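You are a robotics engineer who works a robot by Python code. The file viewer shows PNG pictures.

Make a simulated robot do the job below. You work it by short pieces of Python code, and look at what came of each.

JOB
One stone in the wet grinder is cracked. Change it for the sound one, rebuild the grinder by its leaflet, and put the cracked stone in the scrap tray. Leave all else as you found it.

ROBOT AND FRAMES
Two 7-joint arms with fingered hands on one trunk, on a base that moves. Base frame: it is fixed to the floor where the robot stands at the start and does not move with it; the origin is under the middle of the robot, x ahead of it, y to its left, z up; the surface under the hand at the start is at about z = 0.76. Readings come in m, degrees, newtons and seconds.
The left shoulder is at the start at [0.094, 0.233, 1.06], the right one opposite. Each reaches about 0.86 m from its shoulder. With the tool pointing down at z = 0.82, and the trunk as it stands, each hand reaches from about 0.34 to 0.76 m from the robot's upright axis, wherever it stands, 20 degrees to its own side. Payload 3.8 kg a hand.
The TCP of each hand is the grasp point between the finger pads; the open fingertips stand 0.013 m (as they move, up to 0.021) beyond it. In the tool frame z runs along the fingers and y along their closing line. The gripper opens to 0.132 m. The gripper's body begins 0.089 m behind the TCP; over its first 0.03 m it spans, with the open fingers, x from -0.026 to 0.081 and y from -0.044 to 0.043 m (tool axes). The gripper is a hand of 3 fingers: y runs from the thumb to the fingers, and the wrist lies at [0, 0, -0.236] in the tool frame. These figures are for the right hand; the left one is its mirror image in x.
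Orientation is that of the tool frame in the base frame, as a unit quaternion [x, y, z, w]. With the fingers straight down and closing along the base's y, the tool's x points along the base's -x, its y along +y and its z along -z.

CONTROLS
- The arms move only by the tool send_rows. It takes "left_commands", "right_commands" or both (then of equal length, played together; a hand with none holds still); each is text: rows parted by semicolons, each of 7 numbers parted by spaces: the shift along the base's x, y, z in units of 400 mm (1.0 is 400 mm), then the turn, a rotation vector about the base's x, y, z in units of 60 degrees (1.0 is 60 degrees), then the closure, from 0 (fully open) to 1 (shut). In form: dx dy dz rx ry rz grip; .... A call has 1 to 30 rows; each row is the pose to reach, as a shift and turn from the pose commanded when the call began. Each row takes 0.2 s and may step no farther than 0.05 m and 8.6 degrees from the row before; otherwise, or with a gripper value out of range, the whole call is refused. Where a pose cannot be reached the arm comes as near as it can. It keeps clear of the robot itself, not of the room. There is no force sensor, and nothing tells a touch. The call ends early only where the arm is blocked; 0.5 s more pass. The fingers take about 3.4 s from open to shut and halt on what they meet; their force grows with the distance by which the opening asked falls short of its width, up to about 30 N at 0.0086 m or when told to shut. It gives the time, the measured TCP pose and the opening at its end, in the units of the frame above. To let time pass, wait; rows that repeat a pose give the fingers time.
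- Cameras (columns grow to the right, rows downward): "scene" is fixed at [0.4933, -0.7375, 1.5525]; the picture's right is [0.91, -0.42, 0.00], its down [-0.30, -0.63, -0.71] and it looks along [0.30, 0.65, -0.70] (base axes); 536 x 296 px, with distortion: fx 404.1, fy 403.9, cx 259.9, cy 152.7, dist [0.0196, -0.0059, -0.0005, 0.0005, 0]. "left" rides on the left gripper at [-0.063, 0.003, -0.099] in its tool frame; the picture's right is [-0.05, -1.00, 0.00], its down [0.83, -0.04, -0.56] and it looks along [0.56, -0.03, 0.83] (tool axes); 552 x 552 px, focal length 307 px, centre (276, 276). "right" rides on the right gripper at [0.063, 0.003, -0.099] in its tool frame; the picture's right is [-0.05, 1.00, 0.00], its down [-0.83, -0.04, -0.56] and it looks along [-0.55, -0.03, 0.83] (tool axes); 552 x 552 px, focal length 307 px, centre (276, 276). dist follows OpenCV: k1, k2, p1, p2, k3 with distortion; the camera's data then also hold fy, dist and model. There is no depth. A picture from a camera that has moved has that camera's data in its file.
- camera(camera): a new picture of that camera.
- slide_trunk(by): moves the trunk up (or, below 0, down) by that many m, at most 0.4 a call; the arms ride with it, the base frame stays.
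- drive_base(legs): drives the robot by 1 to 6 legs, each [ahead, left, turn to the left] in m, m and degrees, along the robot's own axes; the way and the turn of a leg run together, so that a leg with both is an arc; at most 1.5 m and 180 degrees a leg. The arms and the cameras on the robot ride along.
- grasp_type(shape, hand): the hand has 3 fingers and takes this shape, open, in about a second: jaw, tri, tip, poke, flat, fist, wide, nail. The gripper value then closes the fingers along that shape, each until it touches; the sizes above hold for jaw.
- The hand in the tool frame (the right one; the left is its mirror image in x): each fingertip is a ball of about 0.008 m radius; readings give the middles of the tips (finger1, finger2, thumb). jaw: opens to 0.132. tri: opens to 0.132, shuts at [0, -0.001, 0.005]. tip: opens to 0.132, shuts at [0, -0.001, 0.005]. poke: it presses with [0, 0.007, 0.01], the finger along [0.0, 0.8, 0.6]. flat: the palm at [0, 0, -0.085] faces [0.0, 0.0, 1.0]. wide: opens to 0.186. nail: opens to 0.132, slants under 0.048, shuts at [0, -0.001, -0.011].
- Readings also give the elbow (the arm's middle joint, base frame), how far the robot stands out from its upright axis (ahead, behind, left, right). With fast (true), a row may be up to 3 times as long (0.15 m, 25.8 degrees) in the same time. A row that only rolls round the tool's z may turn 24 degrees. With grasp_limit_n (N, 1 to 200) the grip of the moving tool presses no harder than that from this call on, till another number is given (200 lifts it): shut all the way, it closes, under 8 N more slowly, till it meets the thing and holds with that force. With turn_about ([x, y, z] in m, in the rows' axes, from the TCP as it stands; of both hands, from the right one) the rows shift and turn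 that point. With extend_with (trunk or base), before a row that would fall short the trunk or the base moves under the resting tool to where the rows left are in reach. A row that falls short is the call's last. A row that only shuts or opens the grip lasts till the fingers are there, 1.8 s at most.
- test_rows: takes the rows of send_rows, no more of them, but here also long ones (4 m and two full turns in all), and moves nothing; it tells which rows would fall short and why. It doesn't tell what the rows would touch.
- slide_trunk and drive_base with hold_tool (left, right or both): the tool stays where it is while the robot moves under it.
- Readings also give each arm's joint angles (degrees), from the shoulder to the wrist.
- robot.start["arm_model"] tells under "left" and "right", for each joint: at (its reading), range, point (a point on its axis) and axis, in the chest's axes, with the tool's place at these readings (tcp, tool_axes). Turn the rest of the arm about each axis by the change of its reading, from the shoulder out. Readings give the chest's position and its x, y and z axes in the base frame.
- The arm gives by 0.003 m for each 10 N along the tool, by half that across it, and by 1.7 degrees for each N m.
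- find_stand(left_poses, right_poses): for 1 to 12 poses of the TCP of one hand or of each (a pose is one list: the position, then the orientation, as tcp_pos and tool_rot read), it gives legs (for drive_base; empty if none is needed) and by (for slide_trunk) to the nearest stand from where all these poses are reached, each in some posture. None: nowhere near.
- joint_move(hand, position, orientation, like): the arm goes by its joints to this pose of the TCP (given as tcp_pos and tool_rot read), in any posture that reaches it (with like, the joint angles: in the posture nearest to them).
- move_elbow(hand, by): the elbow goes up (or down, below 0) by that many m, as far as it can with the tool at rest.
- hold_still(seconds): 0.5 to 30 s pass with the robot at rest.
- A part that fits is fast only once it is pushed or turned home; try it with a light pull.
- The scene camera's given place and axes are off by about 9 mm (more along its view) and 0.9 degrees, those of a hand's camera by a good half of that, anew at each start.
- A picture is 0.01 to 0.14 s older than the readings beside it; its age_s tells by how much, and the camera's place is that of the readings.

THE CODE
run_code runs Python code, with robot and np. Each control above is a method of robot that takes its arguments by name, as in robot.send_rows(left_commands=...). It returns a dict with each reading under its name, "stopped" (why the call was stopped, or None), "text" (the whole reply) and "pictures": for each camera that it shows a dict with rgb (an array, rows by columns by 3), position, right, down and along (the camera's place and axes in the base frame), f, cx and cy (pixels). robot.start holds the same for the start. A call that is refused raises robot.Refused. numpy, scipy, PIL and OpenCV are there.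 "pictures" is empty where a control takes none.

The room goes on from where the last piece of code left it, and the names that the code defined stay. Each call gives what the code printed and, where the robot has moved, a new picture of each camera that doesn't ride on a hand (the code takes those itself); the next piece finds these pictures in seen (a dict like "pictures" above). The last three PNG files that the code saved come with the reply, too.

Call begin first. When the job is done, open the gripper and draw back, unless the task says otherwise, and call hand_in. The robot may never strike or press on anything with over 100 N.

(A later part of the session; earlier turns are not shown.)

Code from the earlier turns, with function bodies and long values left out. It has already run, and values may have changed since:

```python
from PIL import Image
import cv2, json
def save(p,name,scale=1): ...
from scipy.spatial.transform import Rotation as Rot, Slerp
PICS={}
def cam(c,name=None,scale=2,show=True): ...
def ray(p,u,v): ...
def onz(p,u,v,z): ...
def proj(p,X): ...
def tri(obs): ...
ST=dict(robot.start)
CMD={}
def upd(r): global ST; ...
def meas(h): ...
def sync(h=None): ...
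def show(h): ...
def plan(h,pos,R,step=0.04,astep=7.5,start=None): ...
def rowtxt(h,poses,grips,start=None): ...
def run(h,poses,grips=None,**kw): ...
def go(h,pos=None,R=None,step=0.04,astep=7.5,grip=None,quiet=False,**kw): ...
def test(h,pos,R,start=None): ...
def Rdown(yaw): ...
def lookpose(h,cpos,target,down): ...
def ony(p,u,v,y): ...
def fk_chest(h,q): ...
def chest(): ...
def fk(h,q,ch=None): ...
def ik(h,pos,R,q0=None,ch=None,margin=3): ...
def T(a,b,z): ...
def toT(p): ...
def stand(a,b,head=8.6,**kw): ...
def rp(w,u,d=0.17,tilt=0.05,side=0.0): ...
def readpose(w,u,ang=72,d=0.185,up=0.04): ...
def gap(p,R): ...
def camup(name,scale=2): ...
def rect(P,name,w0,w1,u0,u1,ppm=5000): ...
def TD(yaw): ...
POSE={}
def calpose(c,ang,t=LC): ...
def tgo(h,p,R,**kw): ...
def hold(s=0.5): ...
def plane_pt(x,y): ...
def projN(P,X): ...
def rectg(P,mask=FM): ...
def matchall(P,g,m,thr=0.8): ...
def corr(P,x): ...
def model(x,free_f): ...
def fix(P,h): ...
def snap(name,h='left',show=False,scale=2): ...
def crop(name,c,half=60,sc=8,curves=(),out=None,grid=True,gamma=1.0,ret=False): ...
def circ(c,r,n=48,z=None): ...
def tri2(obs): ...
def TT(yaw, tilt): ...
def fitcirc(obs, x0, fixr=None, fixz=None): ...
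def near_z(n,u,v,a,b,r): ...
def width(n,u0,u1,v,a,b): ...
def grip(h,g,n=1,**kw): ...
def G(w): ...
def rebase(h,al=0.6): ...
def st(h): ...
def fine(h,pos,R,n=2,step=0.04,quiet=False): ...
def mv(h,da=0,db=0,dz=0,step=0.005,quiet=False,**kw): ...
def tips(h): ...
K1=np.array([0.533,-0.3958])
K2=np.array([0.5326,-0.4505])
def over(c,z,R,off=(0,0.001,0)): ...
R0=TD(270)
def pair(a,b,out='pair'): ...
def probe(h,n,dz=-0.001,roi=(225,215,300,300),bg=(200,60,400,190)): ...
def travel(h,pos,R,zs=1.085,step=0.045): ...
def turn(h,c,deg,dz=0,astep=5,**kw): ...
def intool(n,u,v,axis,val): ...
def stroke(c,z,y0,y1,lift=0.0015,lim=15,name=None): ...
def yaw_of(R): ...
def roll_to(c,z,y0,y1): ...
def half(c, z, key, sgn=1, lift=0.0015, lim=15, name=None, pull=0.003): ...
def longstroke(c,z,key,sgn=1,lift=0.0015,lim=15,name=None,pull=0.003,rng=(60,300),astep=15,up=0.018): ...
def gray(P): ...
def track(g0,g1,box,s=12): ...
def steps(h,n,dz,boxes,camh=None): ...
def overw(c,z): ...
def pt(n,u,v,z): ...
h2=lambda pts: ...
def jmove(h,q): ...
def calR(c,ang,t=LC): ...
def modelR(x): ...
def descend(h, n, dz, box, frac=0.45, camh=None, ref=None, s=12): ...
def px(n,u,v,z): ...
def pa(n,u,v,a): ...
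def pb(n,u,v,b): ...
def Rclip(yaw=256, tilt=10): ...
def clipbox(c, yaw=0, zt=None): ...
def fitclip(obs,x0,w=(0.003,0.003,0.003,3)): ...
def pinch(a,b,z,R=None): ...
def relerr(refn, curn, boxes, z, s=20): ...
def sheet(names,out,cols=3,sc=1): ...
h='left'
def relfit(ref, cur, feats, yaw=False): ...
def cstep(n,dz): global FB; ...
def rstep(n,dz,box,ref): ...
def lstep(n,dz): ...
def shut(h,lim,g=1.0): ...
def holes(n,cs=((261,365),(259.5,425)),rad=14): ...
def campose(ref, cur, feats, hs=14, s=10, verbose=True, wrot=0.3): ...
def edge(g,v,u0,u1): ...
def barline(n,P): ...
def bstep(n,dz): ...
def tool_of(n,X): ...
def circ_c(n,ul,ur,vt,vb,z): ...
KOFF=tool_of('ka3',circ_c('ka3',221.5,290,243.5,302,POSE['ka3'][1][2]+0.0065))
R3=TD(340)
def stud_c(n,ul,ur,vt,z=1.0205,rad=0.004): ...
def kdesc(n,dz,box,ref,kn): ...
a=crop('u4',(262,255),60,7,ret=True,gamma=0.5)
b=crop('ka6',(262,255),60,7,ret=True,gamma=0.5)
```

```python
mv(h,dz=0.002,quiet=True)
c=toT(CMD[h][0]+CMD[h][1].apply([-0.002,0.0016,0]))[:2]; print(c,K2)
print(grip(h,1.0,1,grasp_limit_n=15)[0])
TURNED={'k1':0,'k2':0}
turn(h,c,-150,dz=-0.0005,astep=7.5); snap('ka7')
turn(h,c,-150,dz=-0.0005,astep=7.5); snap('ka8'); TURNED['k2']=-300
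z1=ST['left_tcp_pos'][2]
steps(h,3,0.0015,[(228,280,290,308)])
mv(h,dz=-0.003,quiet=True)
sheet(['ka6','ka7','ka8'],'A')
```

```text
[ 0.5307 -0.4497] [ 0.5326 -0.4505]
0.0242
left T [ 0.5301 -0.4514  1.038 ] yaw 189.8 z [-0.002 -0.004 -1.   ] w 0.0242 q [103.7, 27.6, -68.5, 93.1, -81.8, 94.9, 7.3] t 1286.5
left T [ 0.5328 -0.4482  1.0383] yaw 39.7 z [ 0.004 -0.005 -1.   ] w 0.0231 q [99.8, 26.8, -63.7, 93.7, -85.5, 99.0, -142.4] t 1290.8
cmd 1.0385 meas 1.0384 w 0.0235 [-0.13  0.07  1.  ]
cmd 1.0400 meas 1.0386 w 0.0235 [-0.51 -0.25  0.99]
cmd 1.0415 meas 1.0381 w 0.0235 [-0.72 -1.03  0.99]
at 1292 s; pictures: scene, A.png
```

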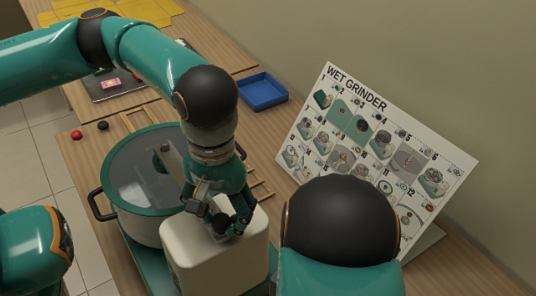

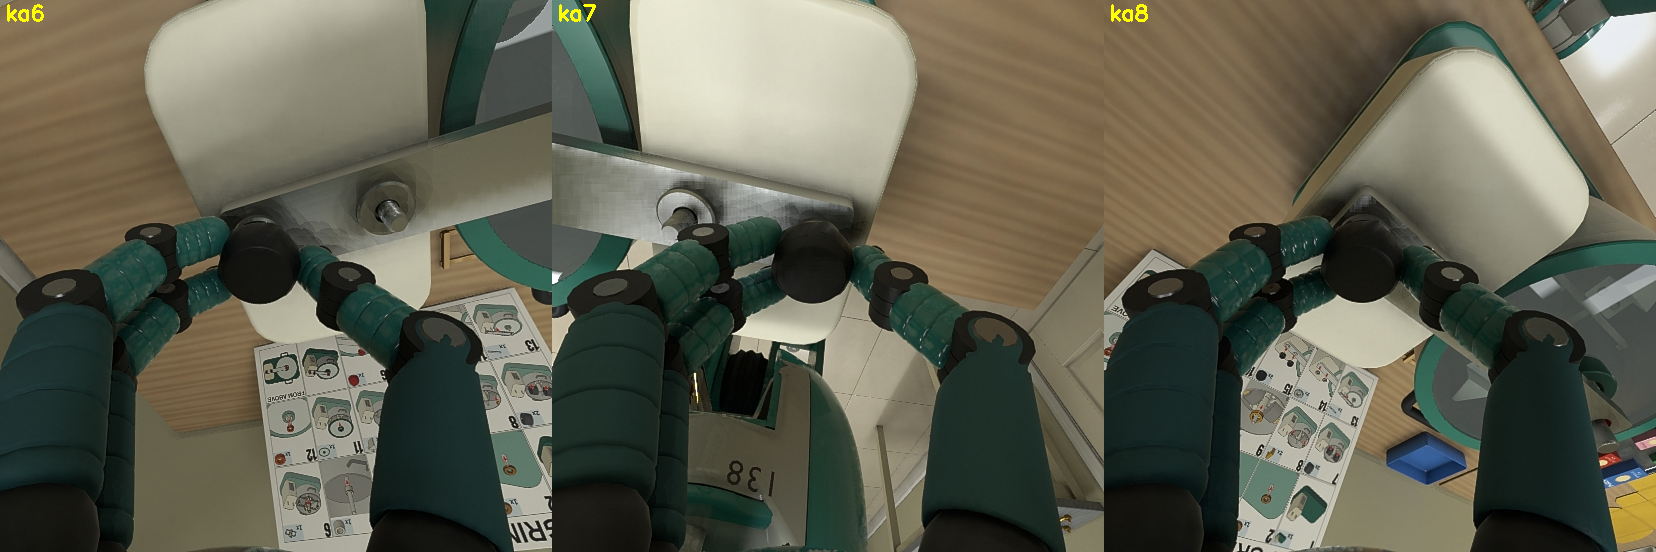

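```python
for i,z in enumerate((1.0380,1.0370,1.0360)):
    o=longstroke(K2,z,'k2',sgn=-1,lift=-0.001,lim=15,name='kb%d'%i,pull=0,rng=(40,340),astep=12)
    if o is None: break
ims=[crop(n,(262,262),50,4,ret=True,gamma=0.5) for n in ('kb0s','kb1s','kb2s')]; ims2=[crop(n,(262,262),50,4,ret=True,gamma=0.5) for n in ('kb0','kb1','kb2')]
Image.fromarray(np.vstack([np.hstack(ims),np.hstack(ims2)])).save('A.png')
```

```text
left T [ 0.5316 -0.4485  1.0369] yaw 39.6 z [-0.004 -0.001 -1.   ] w 0.0247 q [100.5, 26.5, -65.0, 92.8, -84.7, 98.4, -143.1] t 1306.2
{'k1': 0, 'k2': -600} e [ 0.0017  0.0004 -0.0007] w 0.0259->0.0247 z0 1.0372 z1 1.0369 pull 1.0369
left T [ 0.5327 -0.4486  1.0347] yaw 39.7 z [ 0.003 -0.003 -1.   ] w 0.0247 q [101.1, 26.8, -65.9, 93.2, -84.5, 97.3, -142.8] t 1320.2
{'k1': 0, 'k2': -900} e [ 0.0007 -0.0006 -0.0002] w 0.0264->0.0247 z0 1.0364 z1 1.0347 pull 1.0347
left T [ 0.5311 -0.4482  1.0347] yaw 39.8 z [ 0.002 -0.001 -1.   ] w 0.0239 q [102.3, 27.4, -67.7, 93.3, -83.2, 95.7, -142.7] t 1334.4
{'k1': 0, 'k2': -1200} e [-0.0004  0.0001 -0.0011] w 0.0240->0.0239 z0 1.0368 z1 1.0347 pull 1.0347
at 1334 s; pictures: scene, A.png
```

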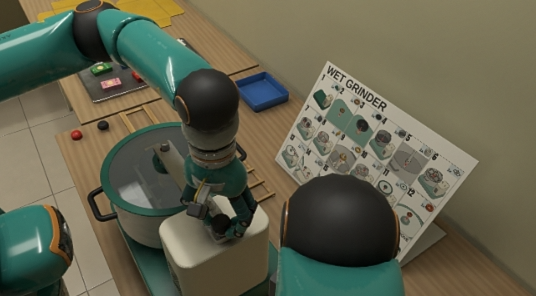

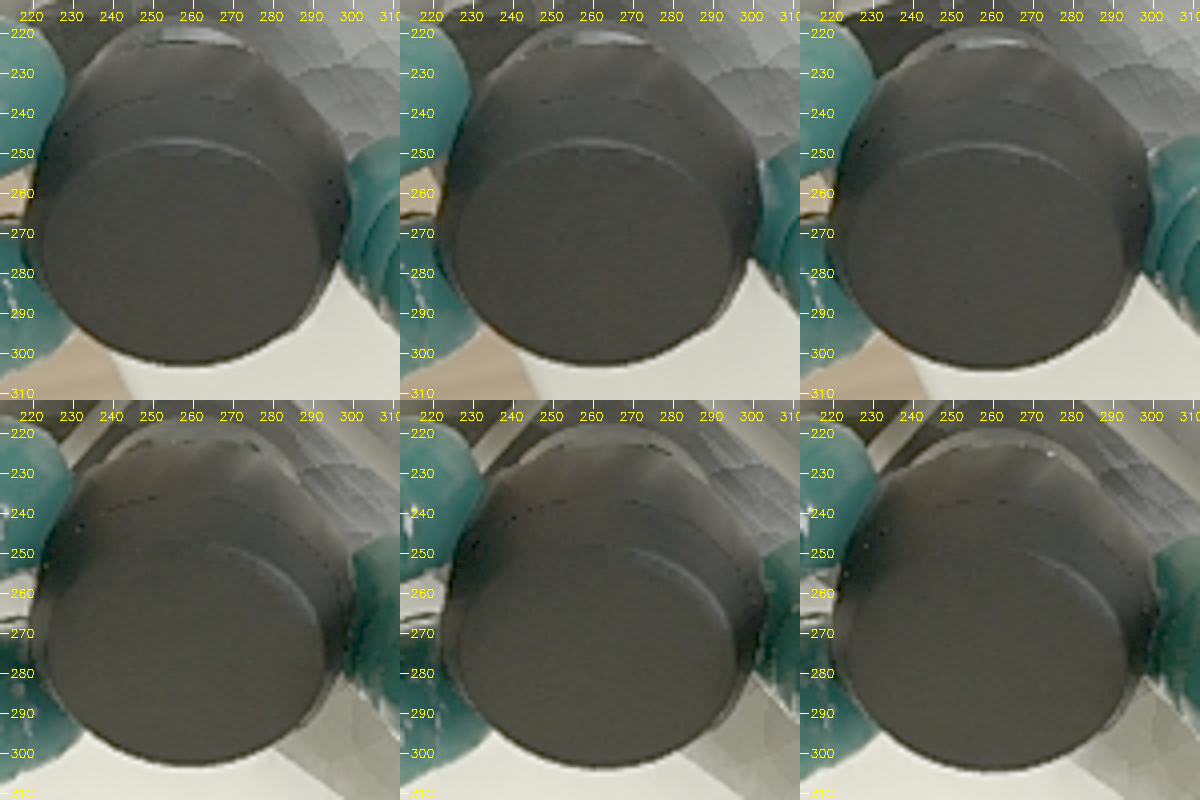

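```python
def regrip(c,z,ya,lim=15,up=0.018):
    grip(h,G(0.038),2); y=yaw_of(CMD[h][1])
    ps=[(over(c,z+up*k,TD(y)),TD(y)) for k in (0.5,1,1)]
    n=max(1,int(np.ceil(abs(ya-y)/20))); ps+=[(over(c,z+up,TD(t)),TD(t)) for t in np.linspace(y,ya,n+1)[1:]]
    if not run(h,ps,fast=True): return False
    R=TD(ya); rebase(h,0.6); go(h,over(c,z,R),R,step=0.007,quiet=True); shut(h,lim); return True
def tighten(c,key,n,step=20,name='tg'):
    ims=[crop('pr',(262,262),50,3,ret=True,gamma=0.5,grid=False) if snap('pr') else None]; f0=np.array(ST['left_fingertips'])
    for i in range(n):
        p0,Rr=CMD[h]; cc=T(c[0],c[1],0); ps=[]
        for k in range(1,4):
            Q=Rot.from_euler('z',-step*k/3,degrees=True); ps.append((cc+Q.apply(p0-cc)+[0,0,-0.00125*step/360*k/3],Q*Rr))
        if not run(h,ps): break
        TURNED[key]-=step; snap('pr'); lag=(yaw_of(meas(h)[1])-yaw_of(CMD[h][1])); f=np.array(ST['left_fingertips'])
        im=crop('pr',(262,262),50,3,ret=True,gamma=0.5,grid=False); cv2.putText(im,str(TURNED[key]),(4,18),0,0.6,(255,255,0),2); ims.append(im)
        print(TURNED[key],'yaw %.0f lag %.1f z %.4f w %.4f'%(yaw_of(CMD[h][1]),lag,ST['left_tcp_pos'][2],ST['left_gripper_width']),'tips dx',np.round((f-f0)[:,0]*1000,1),'dy',np.round((f-f0)[:,1]*1000,1))
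        if lag>1.3: print('resists'); break
    while len(ims)%5: ims.append(np.zeros_like(ims[0]))
    Image.fromarray(np.vstack([np.hstack(ims[i:i+5]) for i in range(0,len(ims),5)])).save(name+'.png')
regrip(K2,1.035,340)
tighten(K2,'k2',9)
```

```text
shut w 0.0246
-1220 yaw 320 lag -0.2 z 1.0341 w 0.0244 tips dx [0. 0. 0.] dy [0. 0. 0.]
-1240 yaw 300 lag 0.1 z 1.0346 w 0.0247 tips dx [0.  0.9 1. ] dy [ 0.  -1.1  1.2]
-1260 yaw 280 lag 0.0 z 1.0351 w 0.0244 tips dx [0.  0.9 1. ] dy [ 0.  -1.1  1.2]
-1280 yaw 260 lag 0.3 z 1.0348 w 0.0244 tips dx [0.  0.9 1. ] dy [ 0.  -1.1  1.2]
-1300 yaw 240 lag 0.2 z 1.0339 w 0.0243 tips dx [0.  0.9 1. ] dy [ 0.  -1.1  1.2]
-1320 yaw 220 lag 0.1 z 1.0339 w 0.0238 tips dx [0.  0.9 0.6] dy [ 0.  -1.1  0. ]
-1340 yaw 200 lag -0.1 z 1.0345 w 0.0238 tips dx [0.  0.9 0.6] dy [ 0.  -1.1  0. ]
-1360 yaw 180 lag -0.1 z 1.0352 w 0.0238 tips dx [0.  0.9 0.6] dy [ 0.  -1.1  0. ]
-1380 yaw 160 lag 0.0 z 1.0336 w 0.0237 tips dx [-1.1  0.9  0.6] dy [-1.1 -1.1  0. ]
at 1352 s; pictures: scene, tg.png
```

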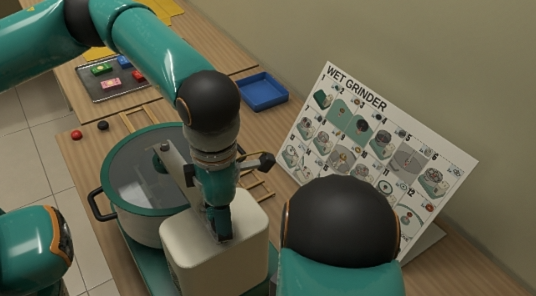

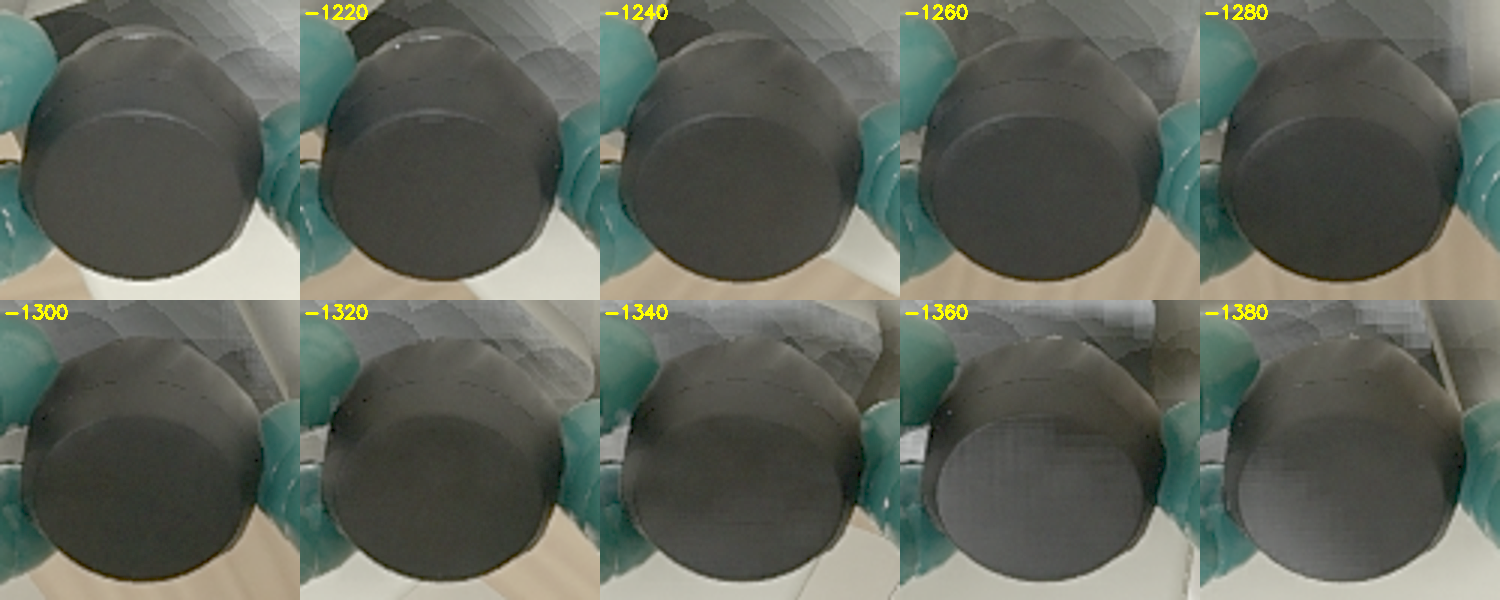

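```python
tighten(K2,'k2',6)
```

```text
-1400 yaw 140 lag -0.2 z 1.0335 w 0.0237 tips dx [0. 0. 0.] dy [0. 0. 0.]
-1420 yaw 120 lag -0.0 z 1.0333 w 0.0236 tips dx [0. 0. 0.] dy [0. 0. 0.]
-1440 yaw 100 lag 0.0 z 1.0334 w 0.0236 tips dx [0. 0. 0.] dy [0. 0. 0.]
-1460 yaw 80 lag -0.1 z 1.0327 w 0.0236 tips dx [0.3 0.  0. ] dy [1.7 0.  0. ]
-1480 yaw 60 lag 0.1 z 1.0327 w 0.0236 tips dx [0.3 0.1 0. ] dy [ 1.7 -0.7  0. ]
-1500 yaw 40 lag 0.4 z 1.0337 w 0.0236 tips dx [0.3 0.1 0. ] dy [ 1.7 -0.7  0. ]
at 1357 s; pictures: scene, tg.png
```

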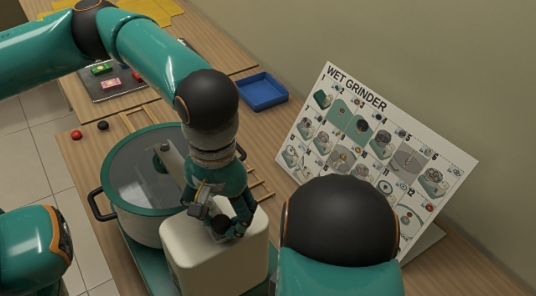

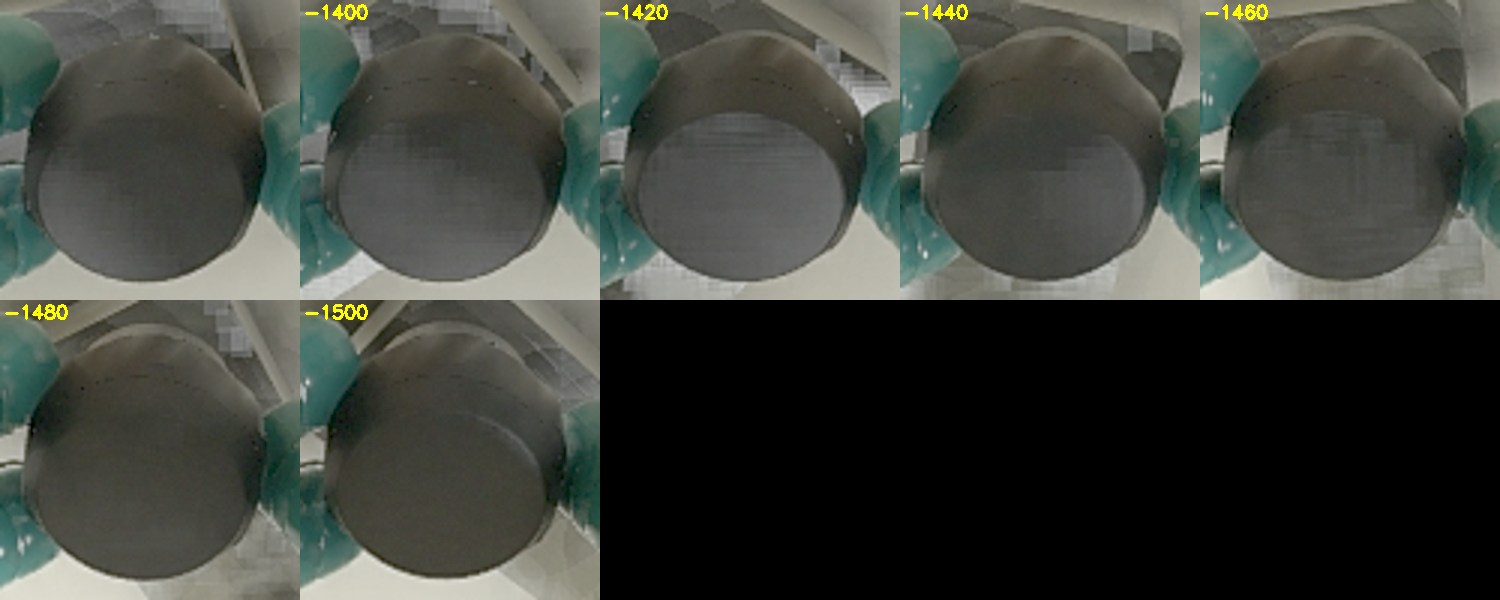

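```python
def sideview(name,pose='v2'):
    grip(h,G(0.04),2); mv(h,dz=1.085-CMD[h][0][2],step=0.015,quiet=True)
    y=yaw_of(CMD[h][1]); p=CMD[h][0]
    n=max(1,int(np.ceil(abs(300-y)/20))); run(h,[(p,TD(t)) for t in np.linspace(y,300,n+1)[1:]],fast=True)
    grip(h,0.0,1)
    go(h,POSE[pose][1]+[0,0,0.012],POSE[pose][2],quiet=True); fine(h,POSE[pose][1],POSE[pose][2]); snap(name)
sideview('kv0')
a=crop('v2',(280,245),60,7,ret=True,gamma=0.6); b=crop('kv0',(280,245),60,7,ret=True,gamma=0.6); pair(a,b,'A')
```

```text
left T [ 0.4969 -0.3855  1.0716] yaw 299.9 z [ 0.242 -0.435 -0.867] w 0.1318 q [122.0, 63.3, -94.3, 132.0, -85.5, 45.9, 126.2] t 1367.1
at 1367 s; pictures: scene, A.png
```

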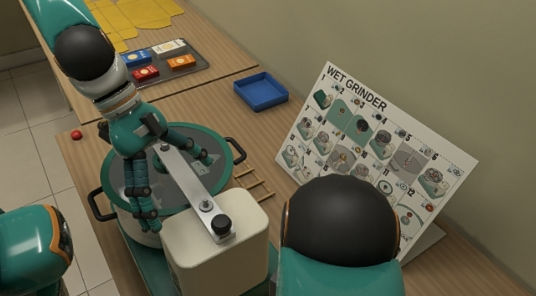

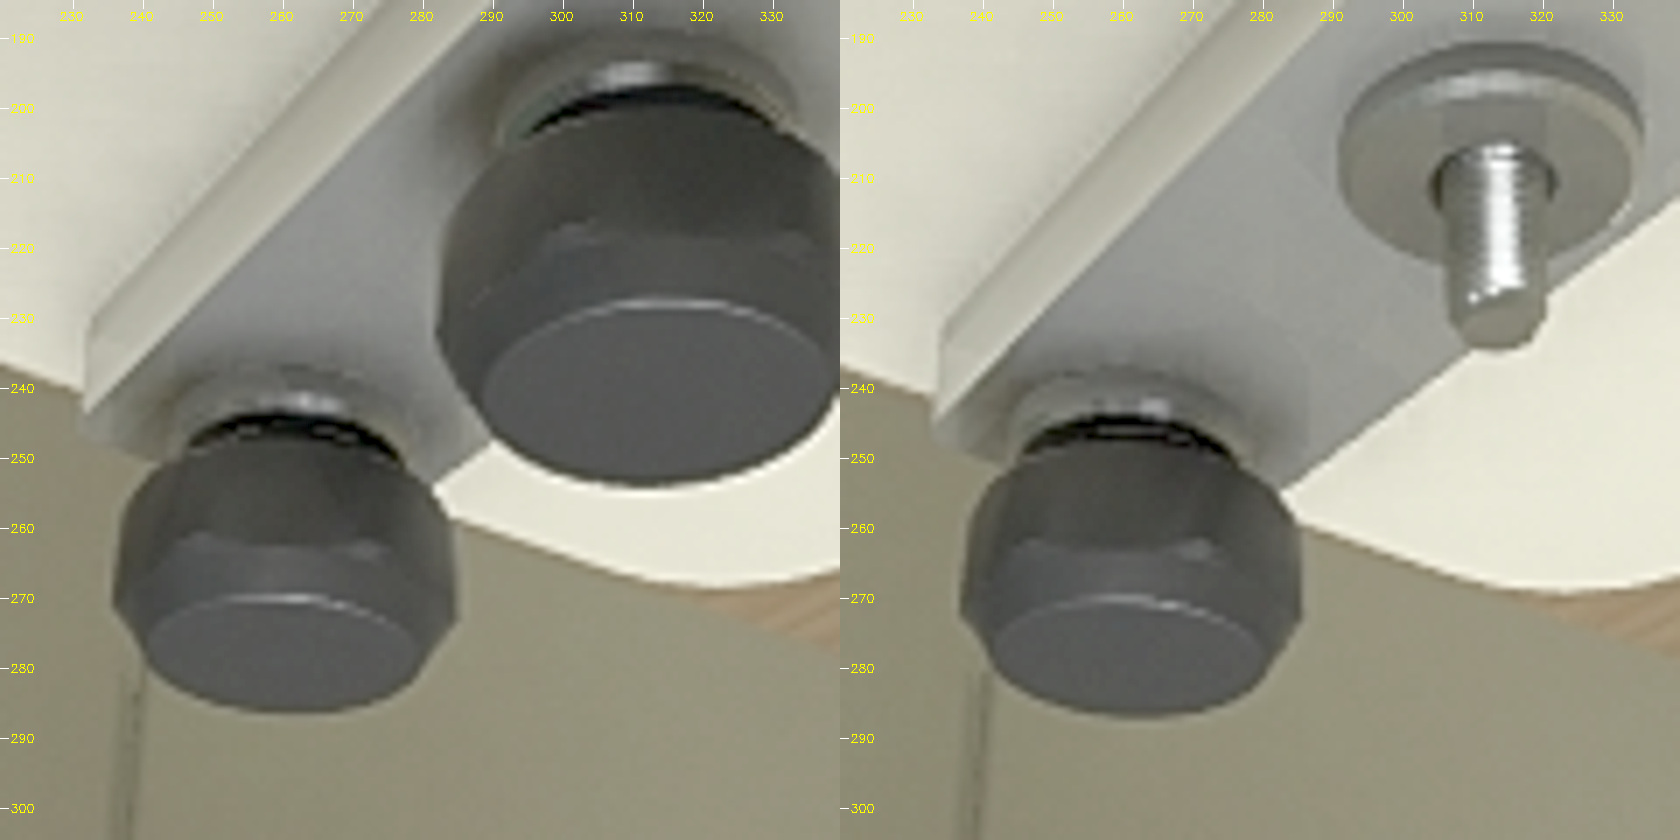

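```python
def backover(c,z,ya,lim=15):
    go(h,CMD[h][0]+[0,0,0.015],None,quiet=True); go(h,over(c,1.09,TD(300)),TD(300),quiet=True)
    grip(h,G(0.038),2)
    R=TD(ya); go(h,over(c,1.06,R),R,quiet=True); fine(h,over(c,1.055,R),R,quiet=True); go(h,over(c,z,R),R,step=0.007,quiet=True); st(h); shut(h,lim)
backover(K2,1.0345,340)
tighten(K2,'k2',9,step=12)
```

```text
left T [ 0.5325 -0.4507  1.0354] yaw 339.8 z [ 0.     0.002 -1.   ] w 0.0384 q [129.4, 29.8, -102.4, 93.4, -55.9, 67.6, 146.8] t 1375.3
shut w 0.0267
-1512 yaw 328 lag 0.6 z 1.0347 w 0.0265 tips dx [0. 0. 0.] dy [0. 0. 0.]
-1524 yaw 316 lag 0.8 z 1.0347 w 0.0265 tips dx [-0.4  0.   0. ] dy [1.6 0.  0. ]
-1536 yaw 304 lag 0.9 z 1.0347 w 0.0266 tips dx [-0.4  0.   0. ] dy [1.6 0.  0. ]
-1548 yaw 292 lag 0.6 z 1.0347 w 0.0266 tips dx [-0.4  0.2  0. ] dy [ 1.6 -1.6  0. ]
-1560 yaw 280 lag 0.9 z 1.0338 w 0.0261 tips dx [-0.8 -0.1  0. ] dy [ 3.1 -3.6  0. ]
-1572 yaw 268 lag 0.5 z 1.0342 w 0.0259 tips dx [-0.8 -1.1  0. ] dy [ 3.1 -5.   0. ]
-1584 yaw 256 lag 0.8 z 1.0340 w 0.0252 tips dx [-1.5  0.3  0.6] dy [ 3.8 -5.5  1.8]
-1596 yaw 244 lag 0.3 z 1.0351 w 0.0239 tips dx [-0.3 -0.4 -0.1] dy [ 4.  -7.3  2.2]
-1608 yaw 232 lag 0.6 z 1.0349 w 0.0230 tips dx [-0.3 -0.4  0.4] dy [ 4.  -7.3  1.9]
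at 1385 s; pictures: scene, tg.png
```

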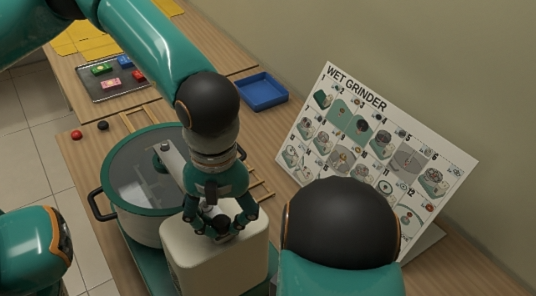

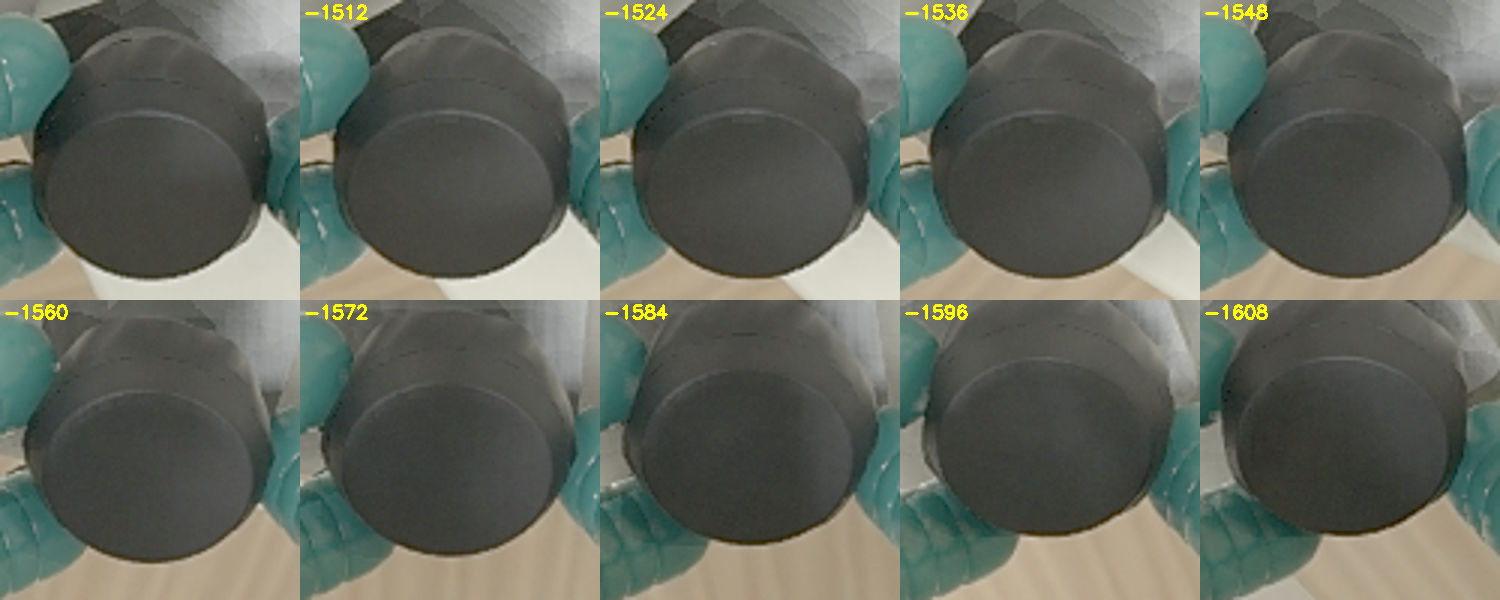

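```python
print('dev',np.round(toT(meas(h)[0]-CMD[h][0])*1000,1)); st(h)
snap('kt0')
print(grip(h,G(0.045),2)[0]); print('dev',np.round(toT(meas(h)[0]-CMD[h][0])*1000,1))
snap('kt1')
sideview('kv1')
sheet(['kt0','kt1','kv1'],'B')
a=crop('kv0',(280,245),60,7,ret=True,gamma=0.6); b=crop('kv1',(280,245),60,7,ret=True,gamma=0.6); pair(a,b,'A')
g0,g1=gray(PICS['kv0']),gray(PICS['kv1']); d=np.clip(128+2*(g1-g0),0,255).astype(np.uint8); Image.fromarray(cv2.resize(d,None,fx=2,fy=2)).save('C.png')
```

```text
dev [-4.1 -5.9  0.8]
left T [ 0.5293 -0.457   1.0349] yaw 232.6 z [ 0.001 -0.008 -1.   ] w 0.023 q [118.0, 30.1, -87.8, 93.1, -68.1, 78.1, 46.1] t 1385.4
0.0461
dev [-1.1 -1.   0.8]
left T [ 0.4968 -0.3868  1.0721] yaw 300.2 z [ 0.246 -0.432 -0.868] w 0.1321 q [125.0, 62.6, -98.1, 132.0, -85.3, 43.3, 126.9] t 1394.4
at 1394 s; pictures: scene, B.png, A.png, C.png
```

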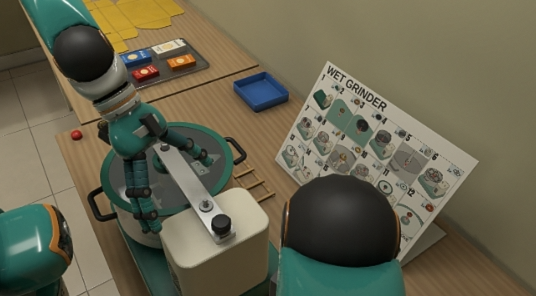

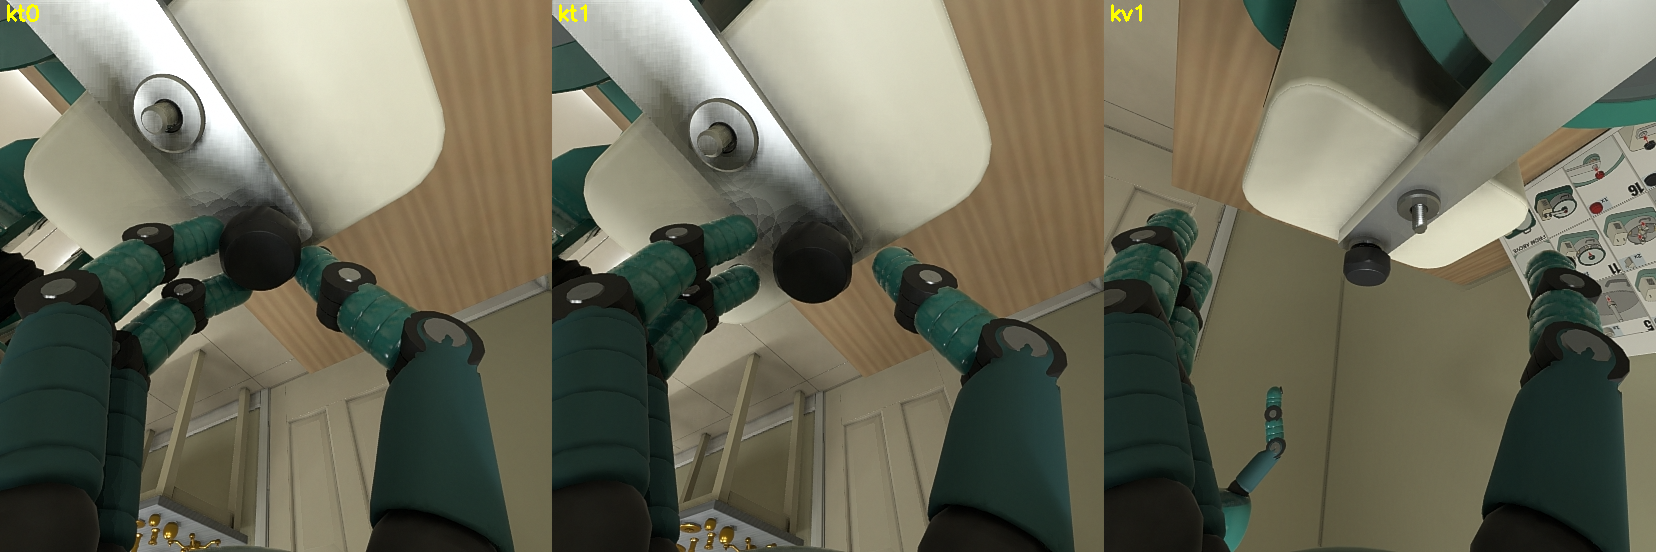

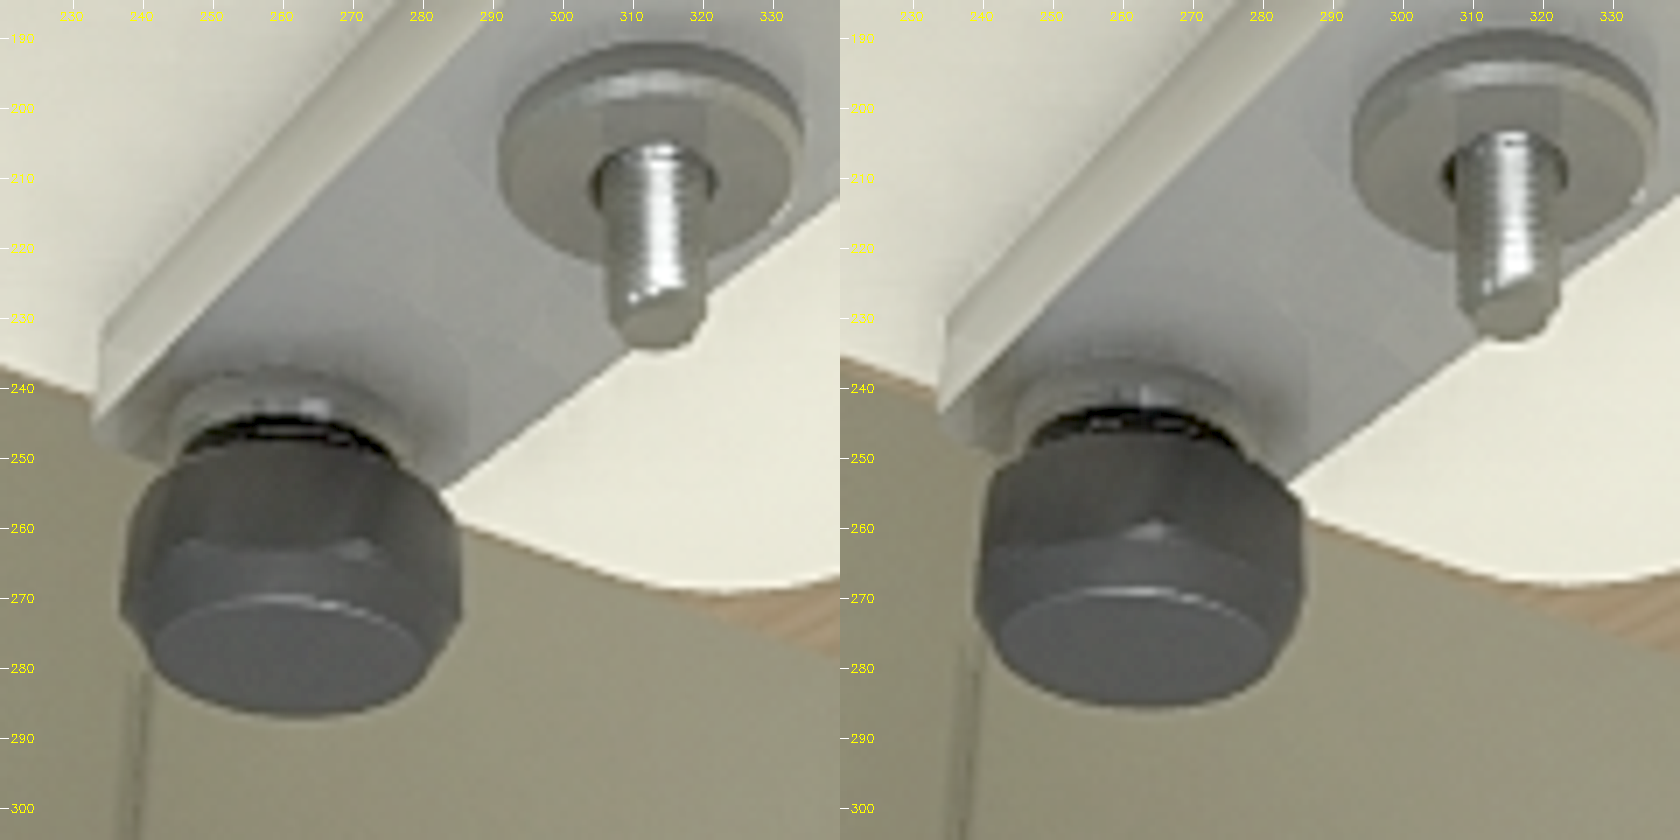

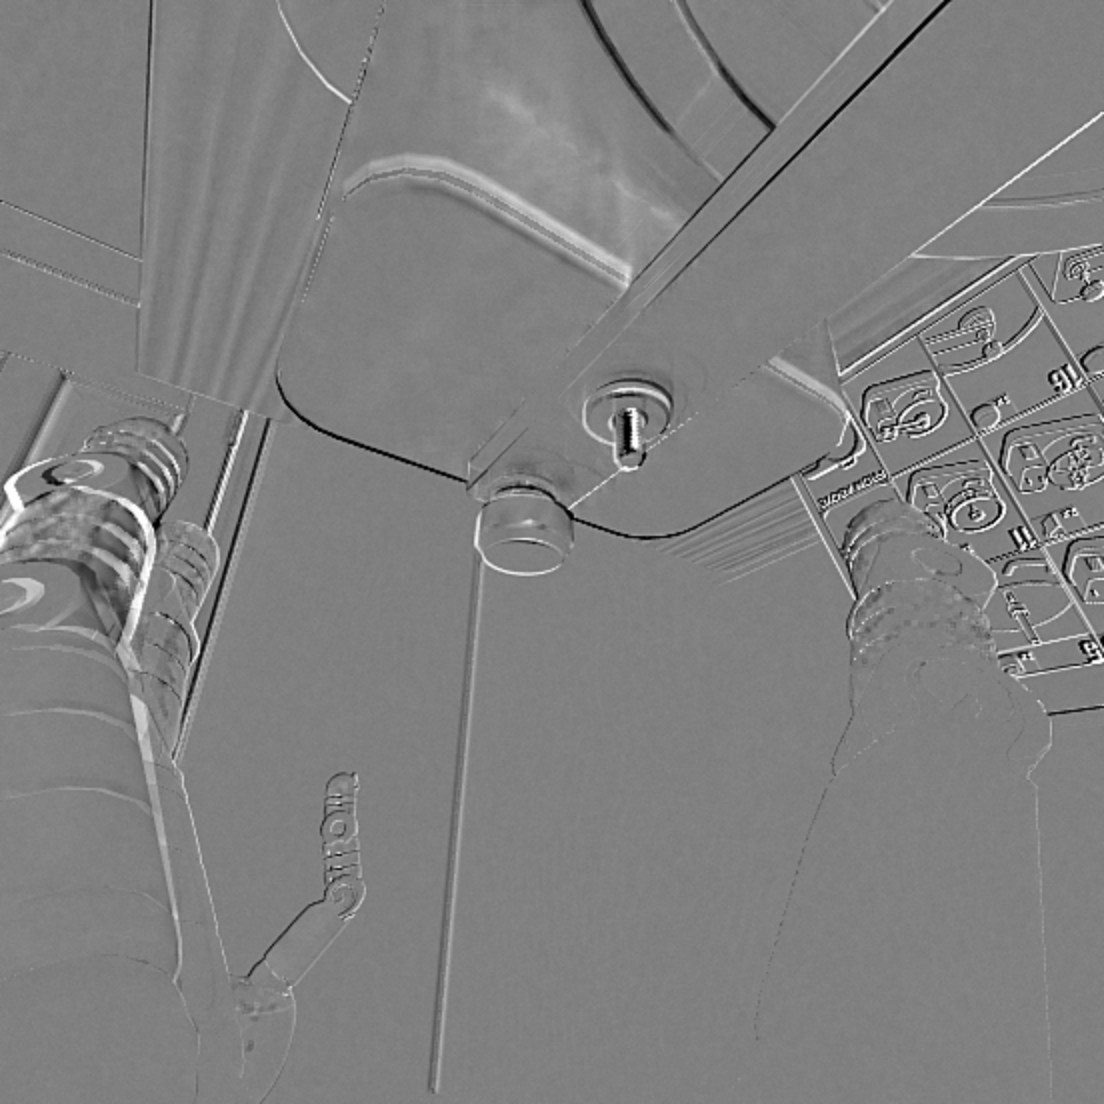

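```python
go(h,CMD[h][0]+[0,0,0.02],None,quiet=True); go(h,T(0.50,-0.30,1.10),R0,quiet=True)
grip(h,G(0.05),2)
travel(h,T(0.4905,0.2255,0.815),R0,zs=1.09)
fine(h,T(0.4905,0.2255,0.799),R0,step=0.008)
snap('kc0')
print(track(gray(PICS['ka0']),gray(PICS['kc0']),(228,214,294,272),12))
a=crop('ka0',(262,250),70,6,ret=True,gamma=0.5); b=crop('kc0',(262,250),70,6,ret=True,gamma=0.5); pair(a,b,'A')
sheet(['kc0'],'B',cols=1,sc=1.5)
```

```text
left T [0.4899 0.225  0.7984] yaw 270.0 z [ 0.002  0.001 -1.   ] w 0.0502 q [83.7, 91.6, -123.8, 76.6, -56.7, 44.6, -16.0] t 1405.4
[1.02 3.35 0.94]
at 1405 s; pictures: scene, A.png, B.png
```

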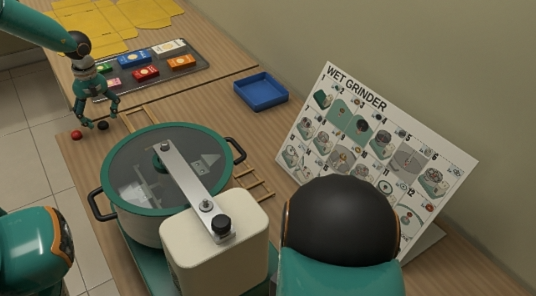

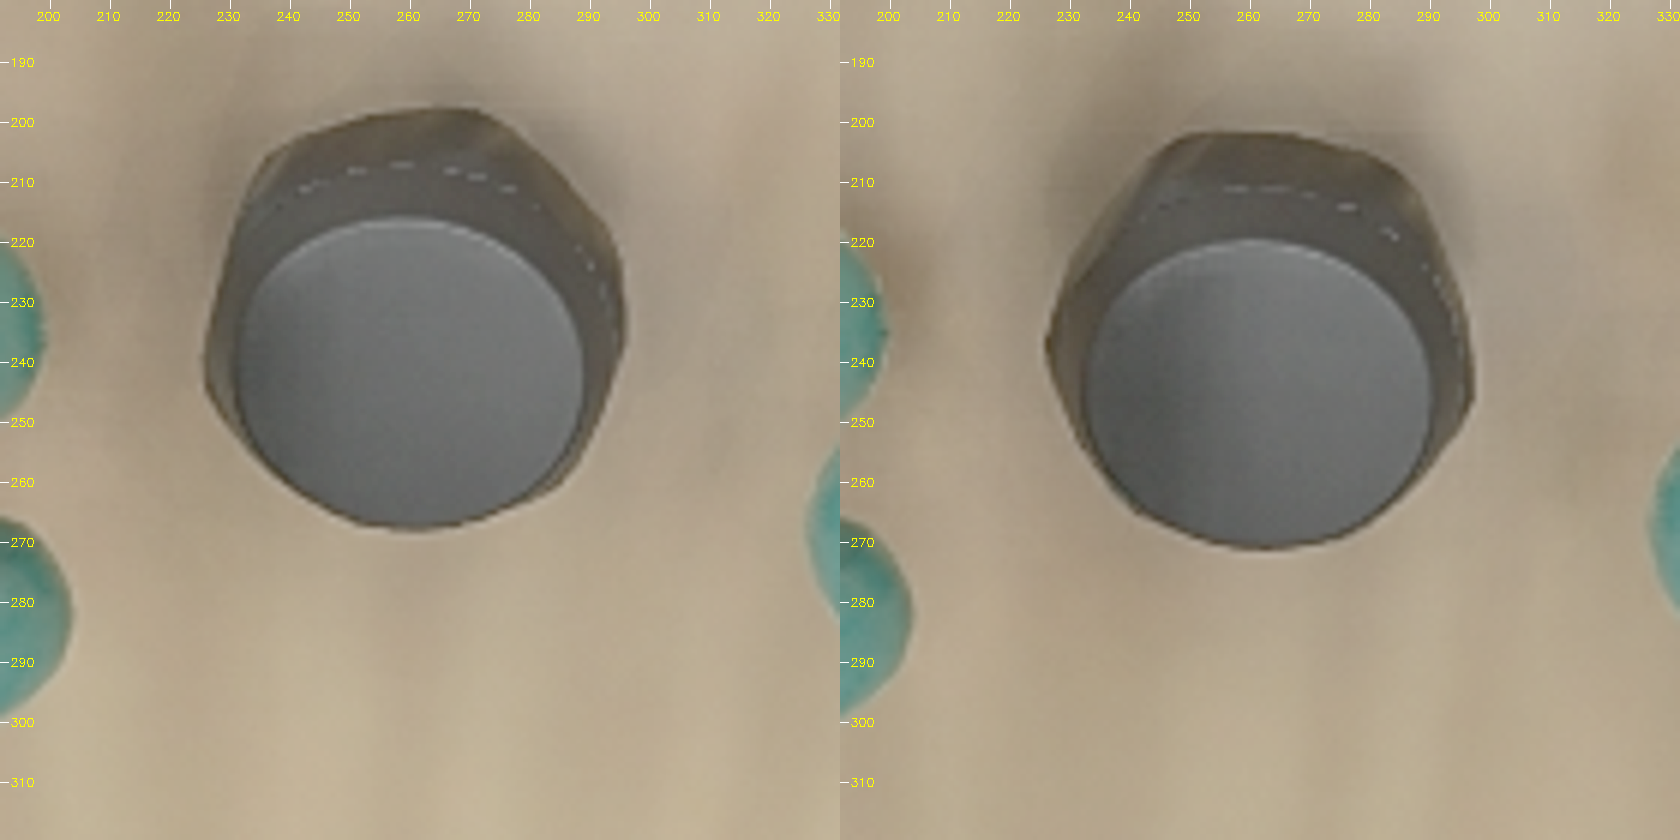

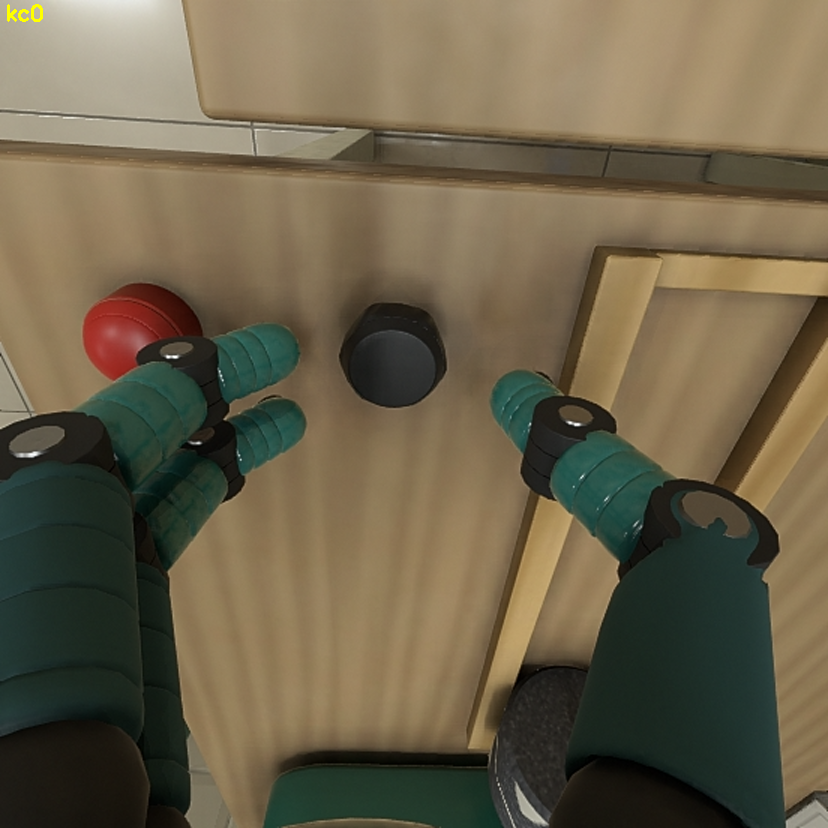

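```python
mv(h,dz=-0.0242,db=-0.0005,step=0.005)
snap('kc1')
shut(h,12); snap('kc2')
mv(h,dz=0.02,step=0.005); snap('kc3')
t=track(gray(PICS['kc2']),gray(PICS['kc3']),(228,240,292,300),8); print(t,ST['left_gripper_width'])
if np.hypot(t[0],t[1])<3:
    mv(h,dz=1.08-CMD[h][0][2],step=0.04,quiet=True)
    R3=TD(300); KOFF=np.array([-0.0015,0.0012,0])
    go(h,over(K1,1.08,R3,KOFF),R3,step=0.04,quiet=True)
    fine(h,over(K1,1.060,R3,KOFF),R3,step=0.008)
    snap('kc4')
    a=crop('x1',(262,255),60,7,ret=True,gamma=0.5); b=crop('kc4',(262,255),60,7,ret=True,gamma=0.5); pair(a,b,'A')
```

```text
left T [0.4909 0.2249 0.7736] yaw 270.0 z [ 0.002  0.001 -1.   ] w 0.0502 q [79.7, 88.7, -122.9, 74.1, -54.2, 42.0, -17.5] t 1406.8
shut w 0.0247
left T [0.4896 0.2241 0.7951] yaw 270.0 z [ 0.002  0.004 -1.   ] w 0.0247 q [82.6, 91.3, -123.0, 76.4, -56.7, 44.2, -15.9] t 1410.1
[ 0.01 -0.04  0.98] 0.0247
left T [ 0.5347 -0.3968  1.0594] yaw 300.1 z [ 0.001  0.002 -1.   ] w 0.0248 q [123.5, 40.9, -92.0, 100.3, -63.2, 77.2, 109.2] t 1418.3
at 1418 s; pictures: scene, A.png
```

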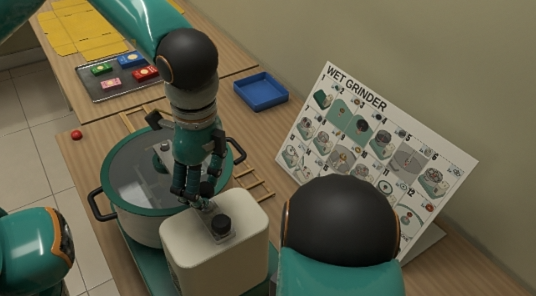

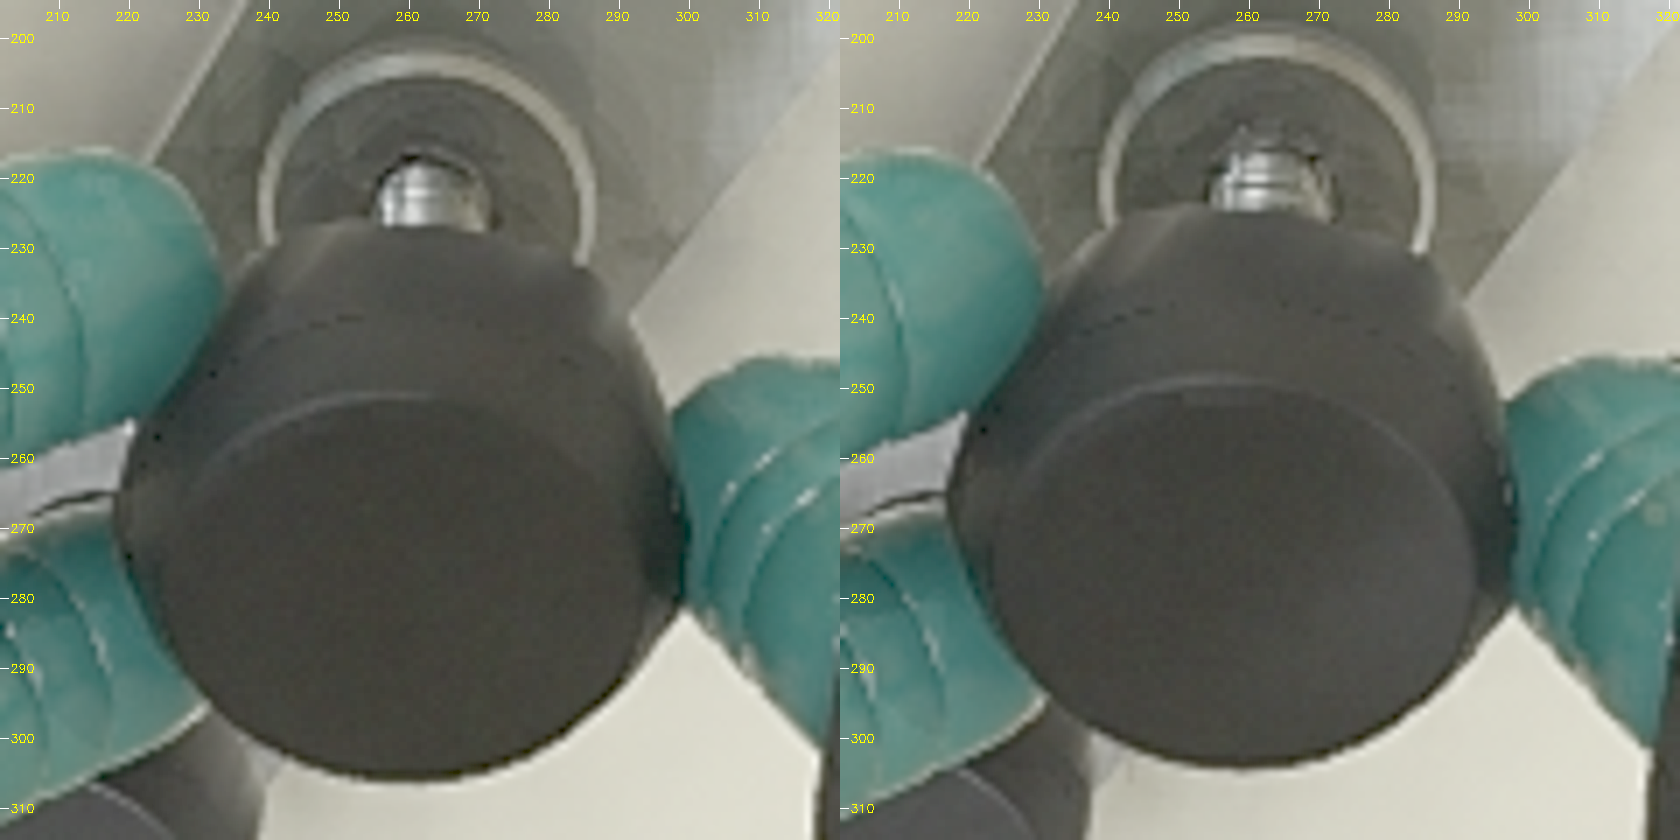

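```python
mv(h,da=-0.0003,db=0.001,quiet=True)
mv(h,dz=1.051-CMD[h][0][2],step=0.003)
snap('kc5')
kdesc(10,-0.0015,(385,190,445,250),1.3,'kc5')
snap('kc6'); sheet(['kc5','kc6'],'A',cols=2,sc=1.5)
```

```text
left T [ 0.5351 -0.396   1.05  ] yaw 300.1 z [ 0.001  0.002 -1.   ] w 0.0248 q [122.8, 40.7, -92.5, 100.8, -64.1, 76.3, 109.5] t 1419.7
cmd 1.0495 meas 1.0499 w 0.0248 bg [0.26 0.2  0.97] knob [0.01 0.04 1.  ]
cmd 1.0480 meas 1.0485 w 0.0248 bg [0.22 0.39 0.97] knob [0.04 0.03 1.  ]
at 1421 s; pictures: scene, A.png
```

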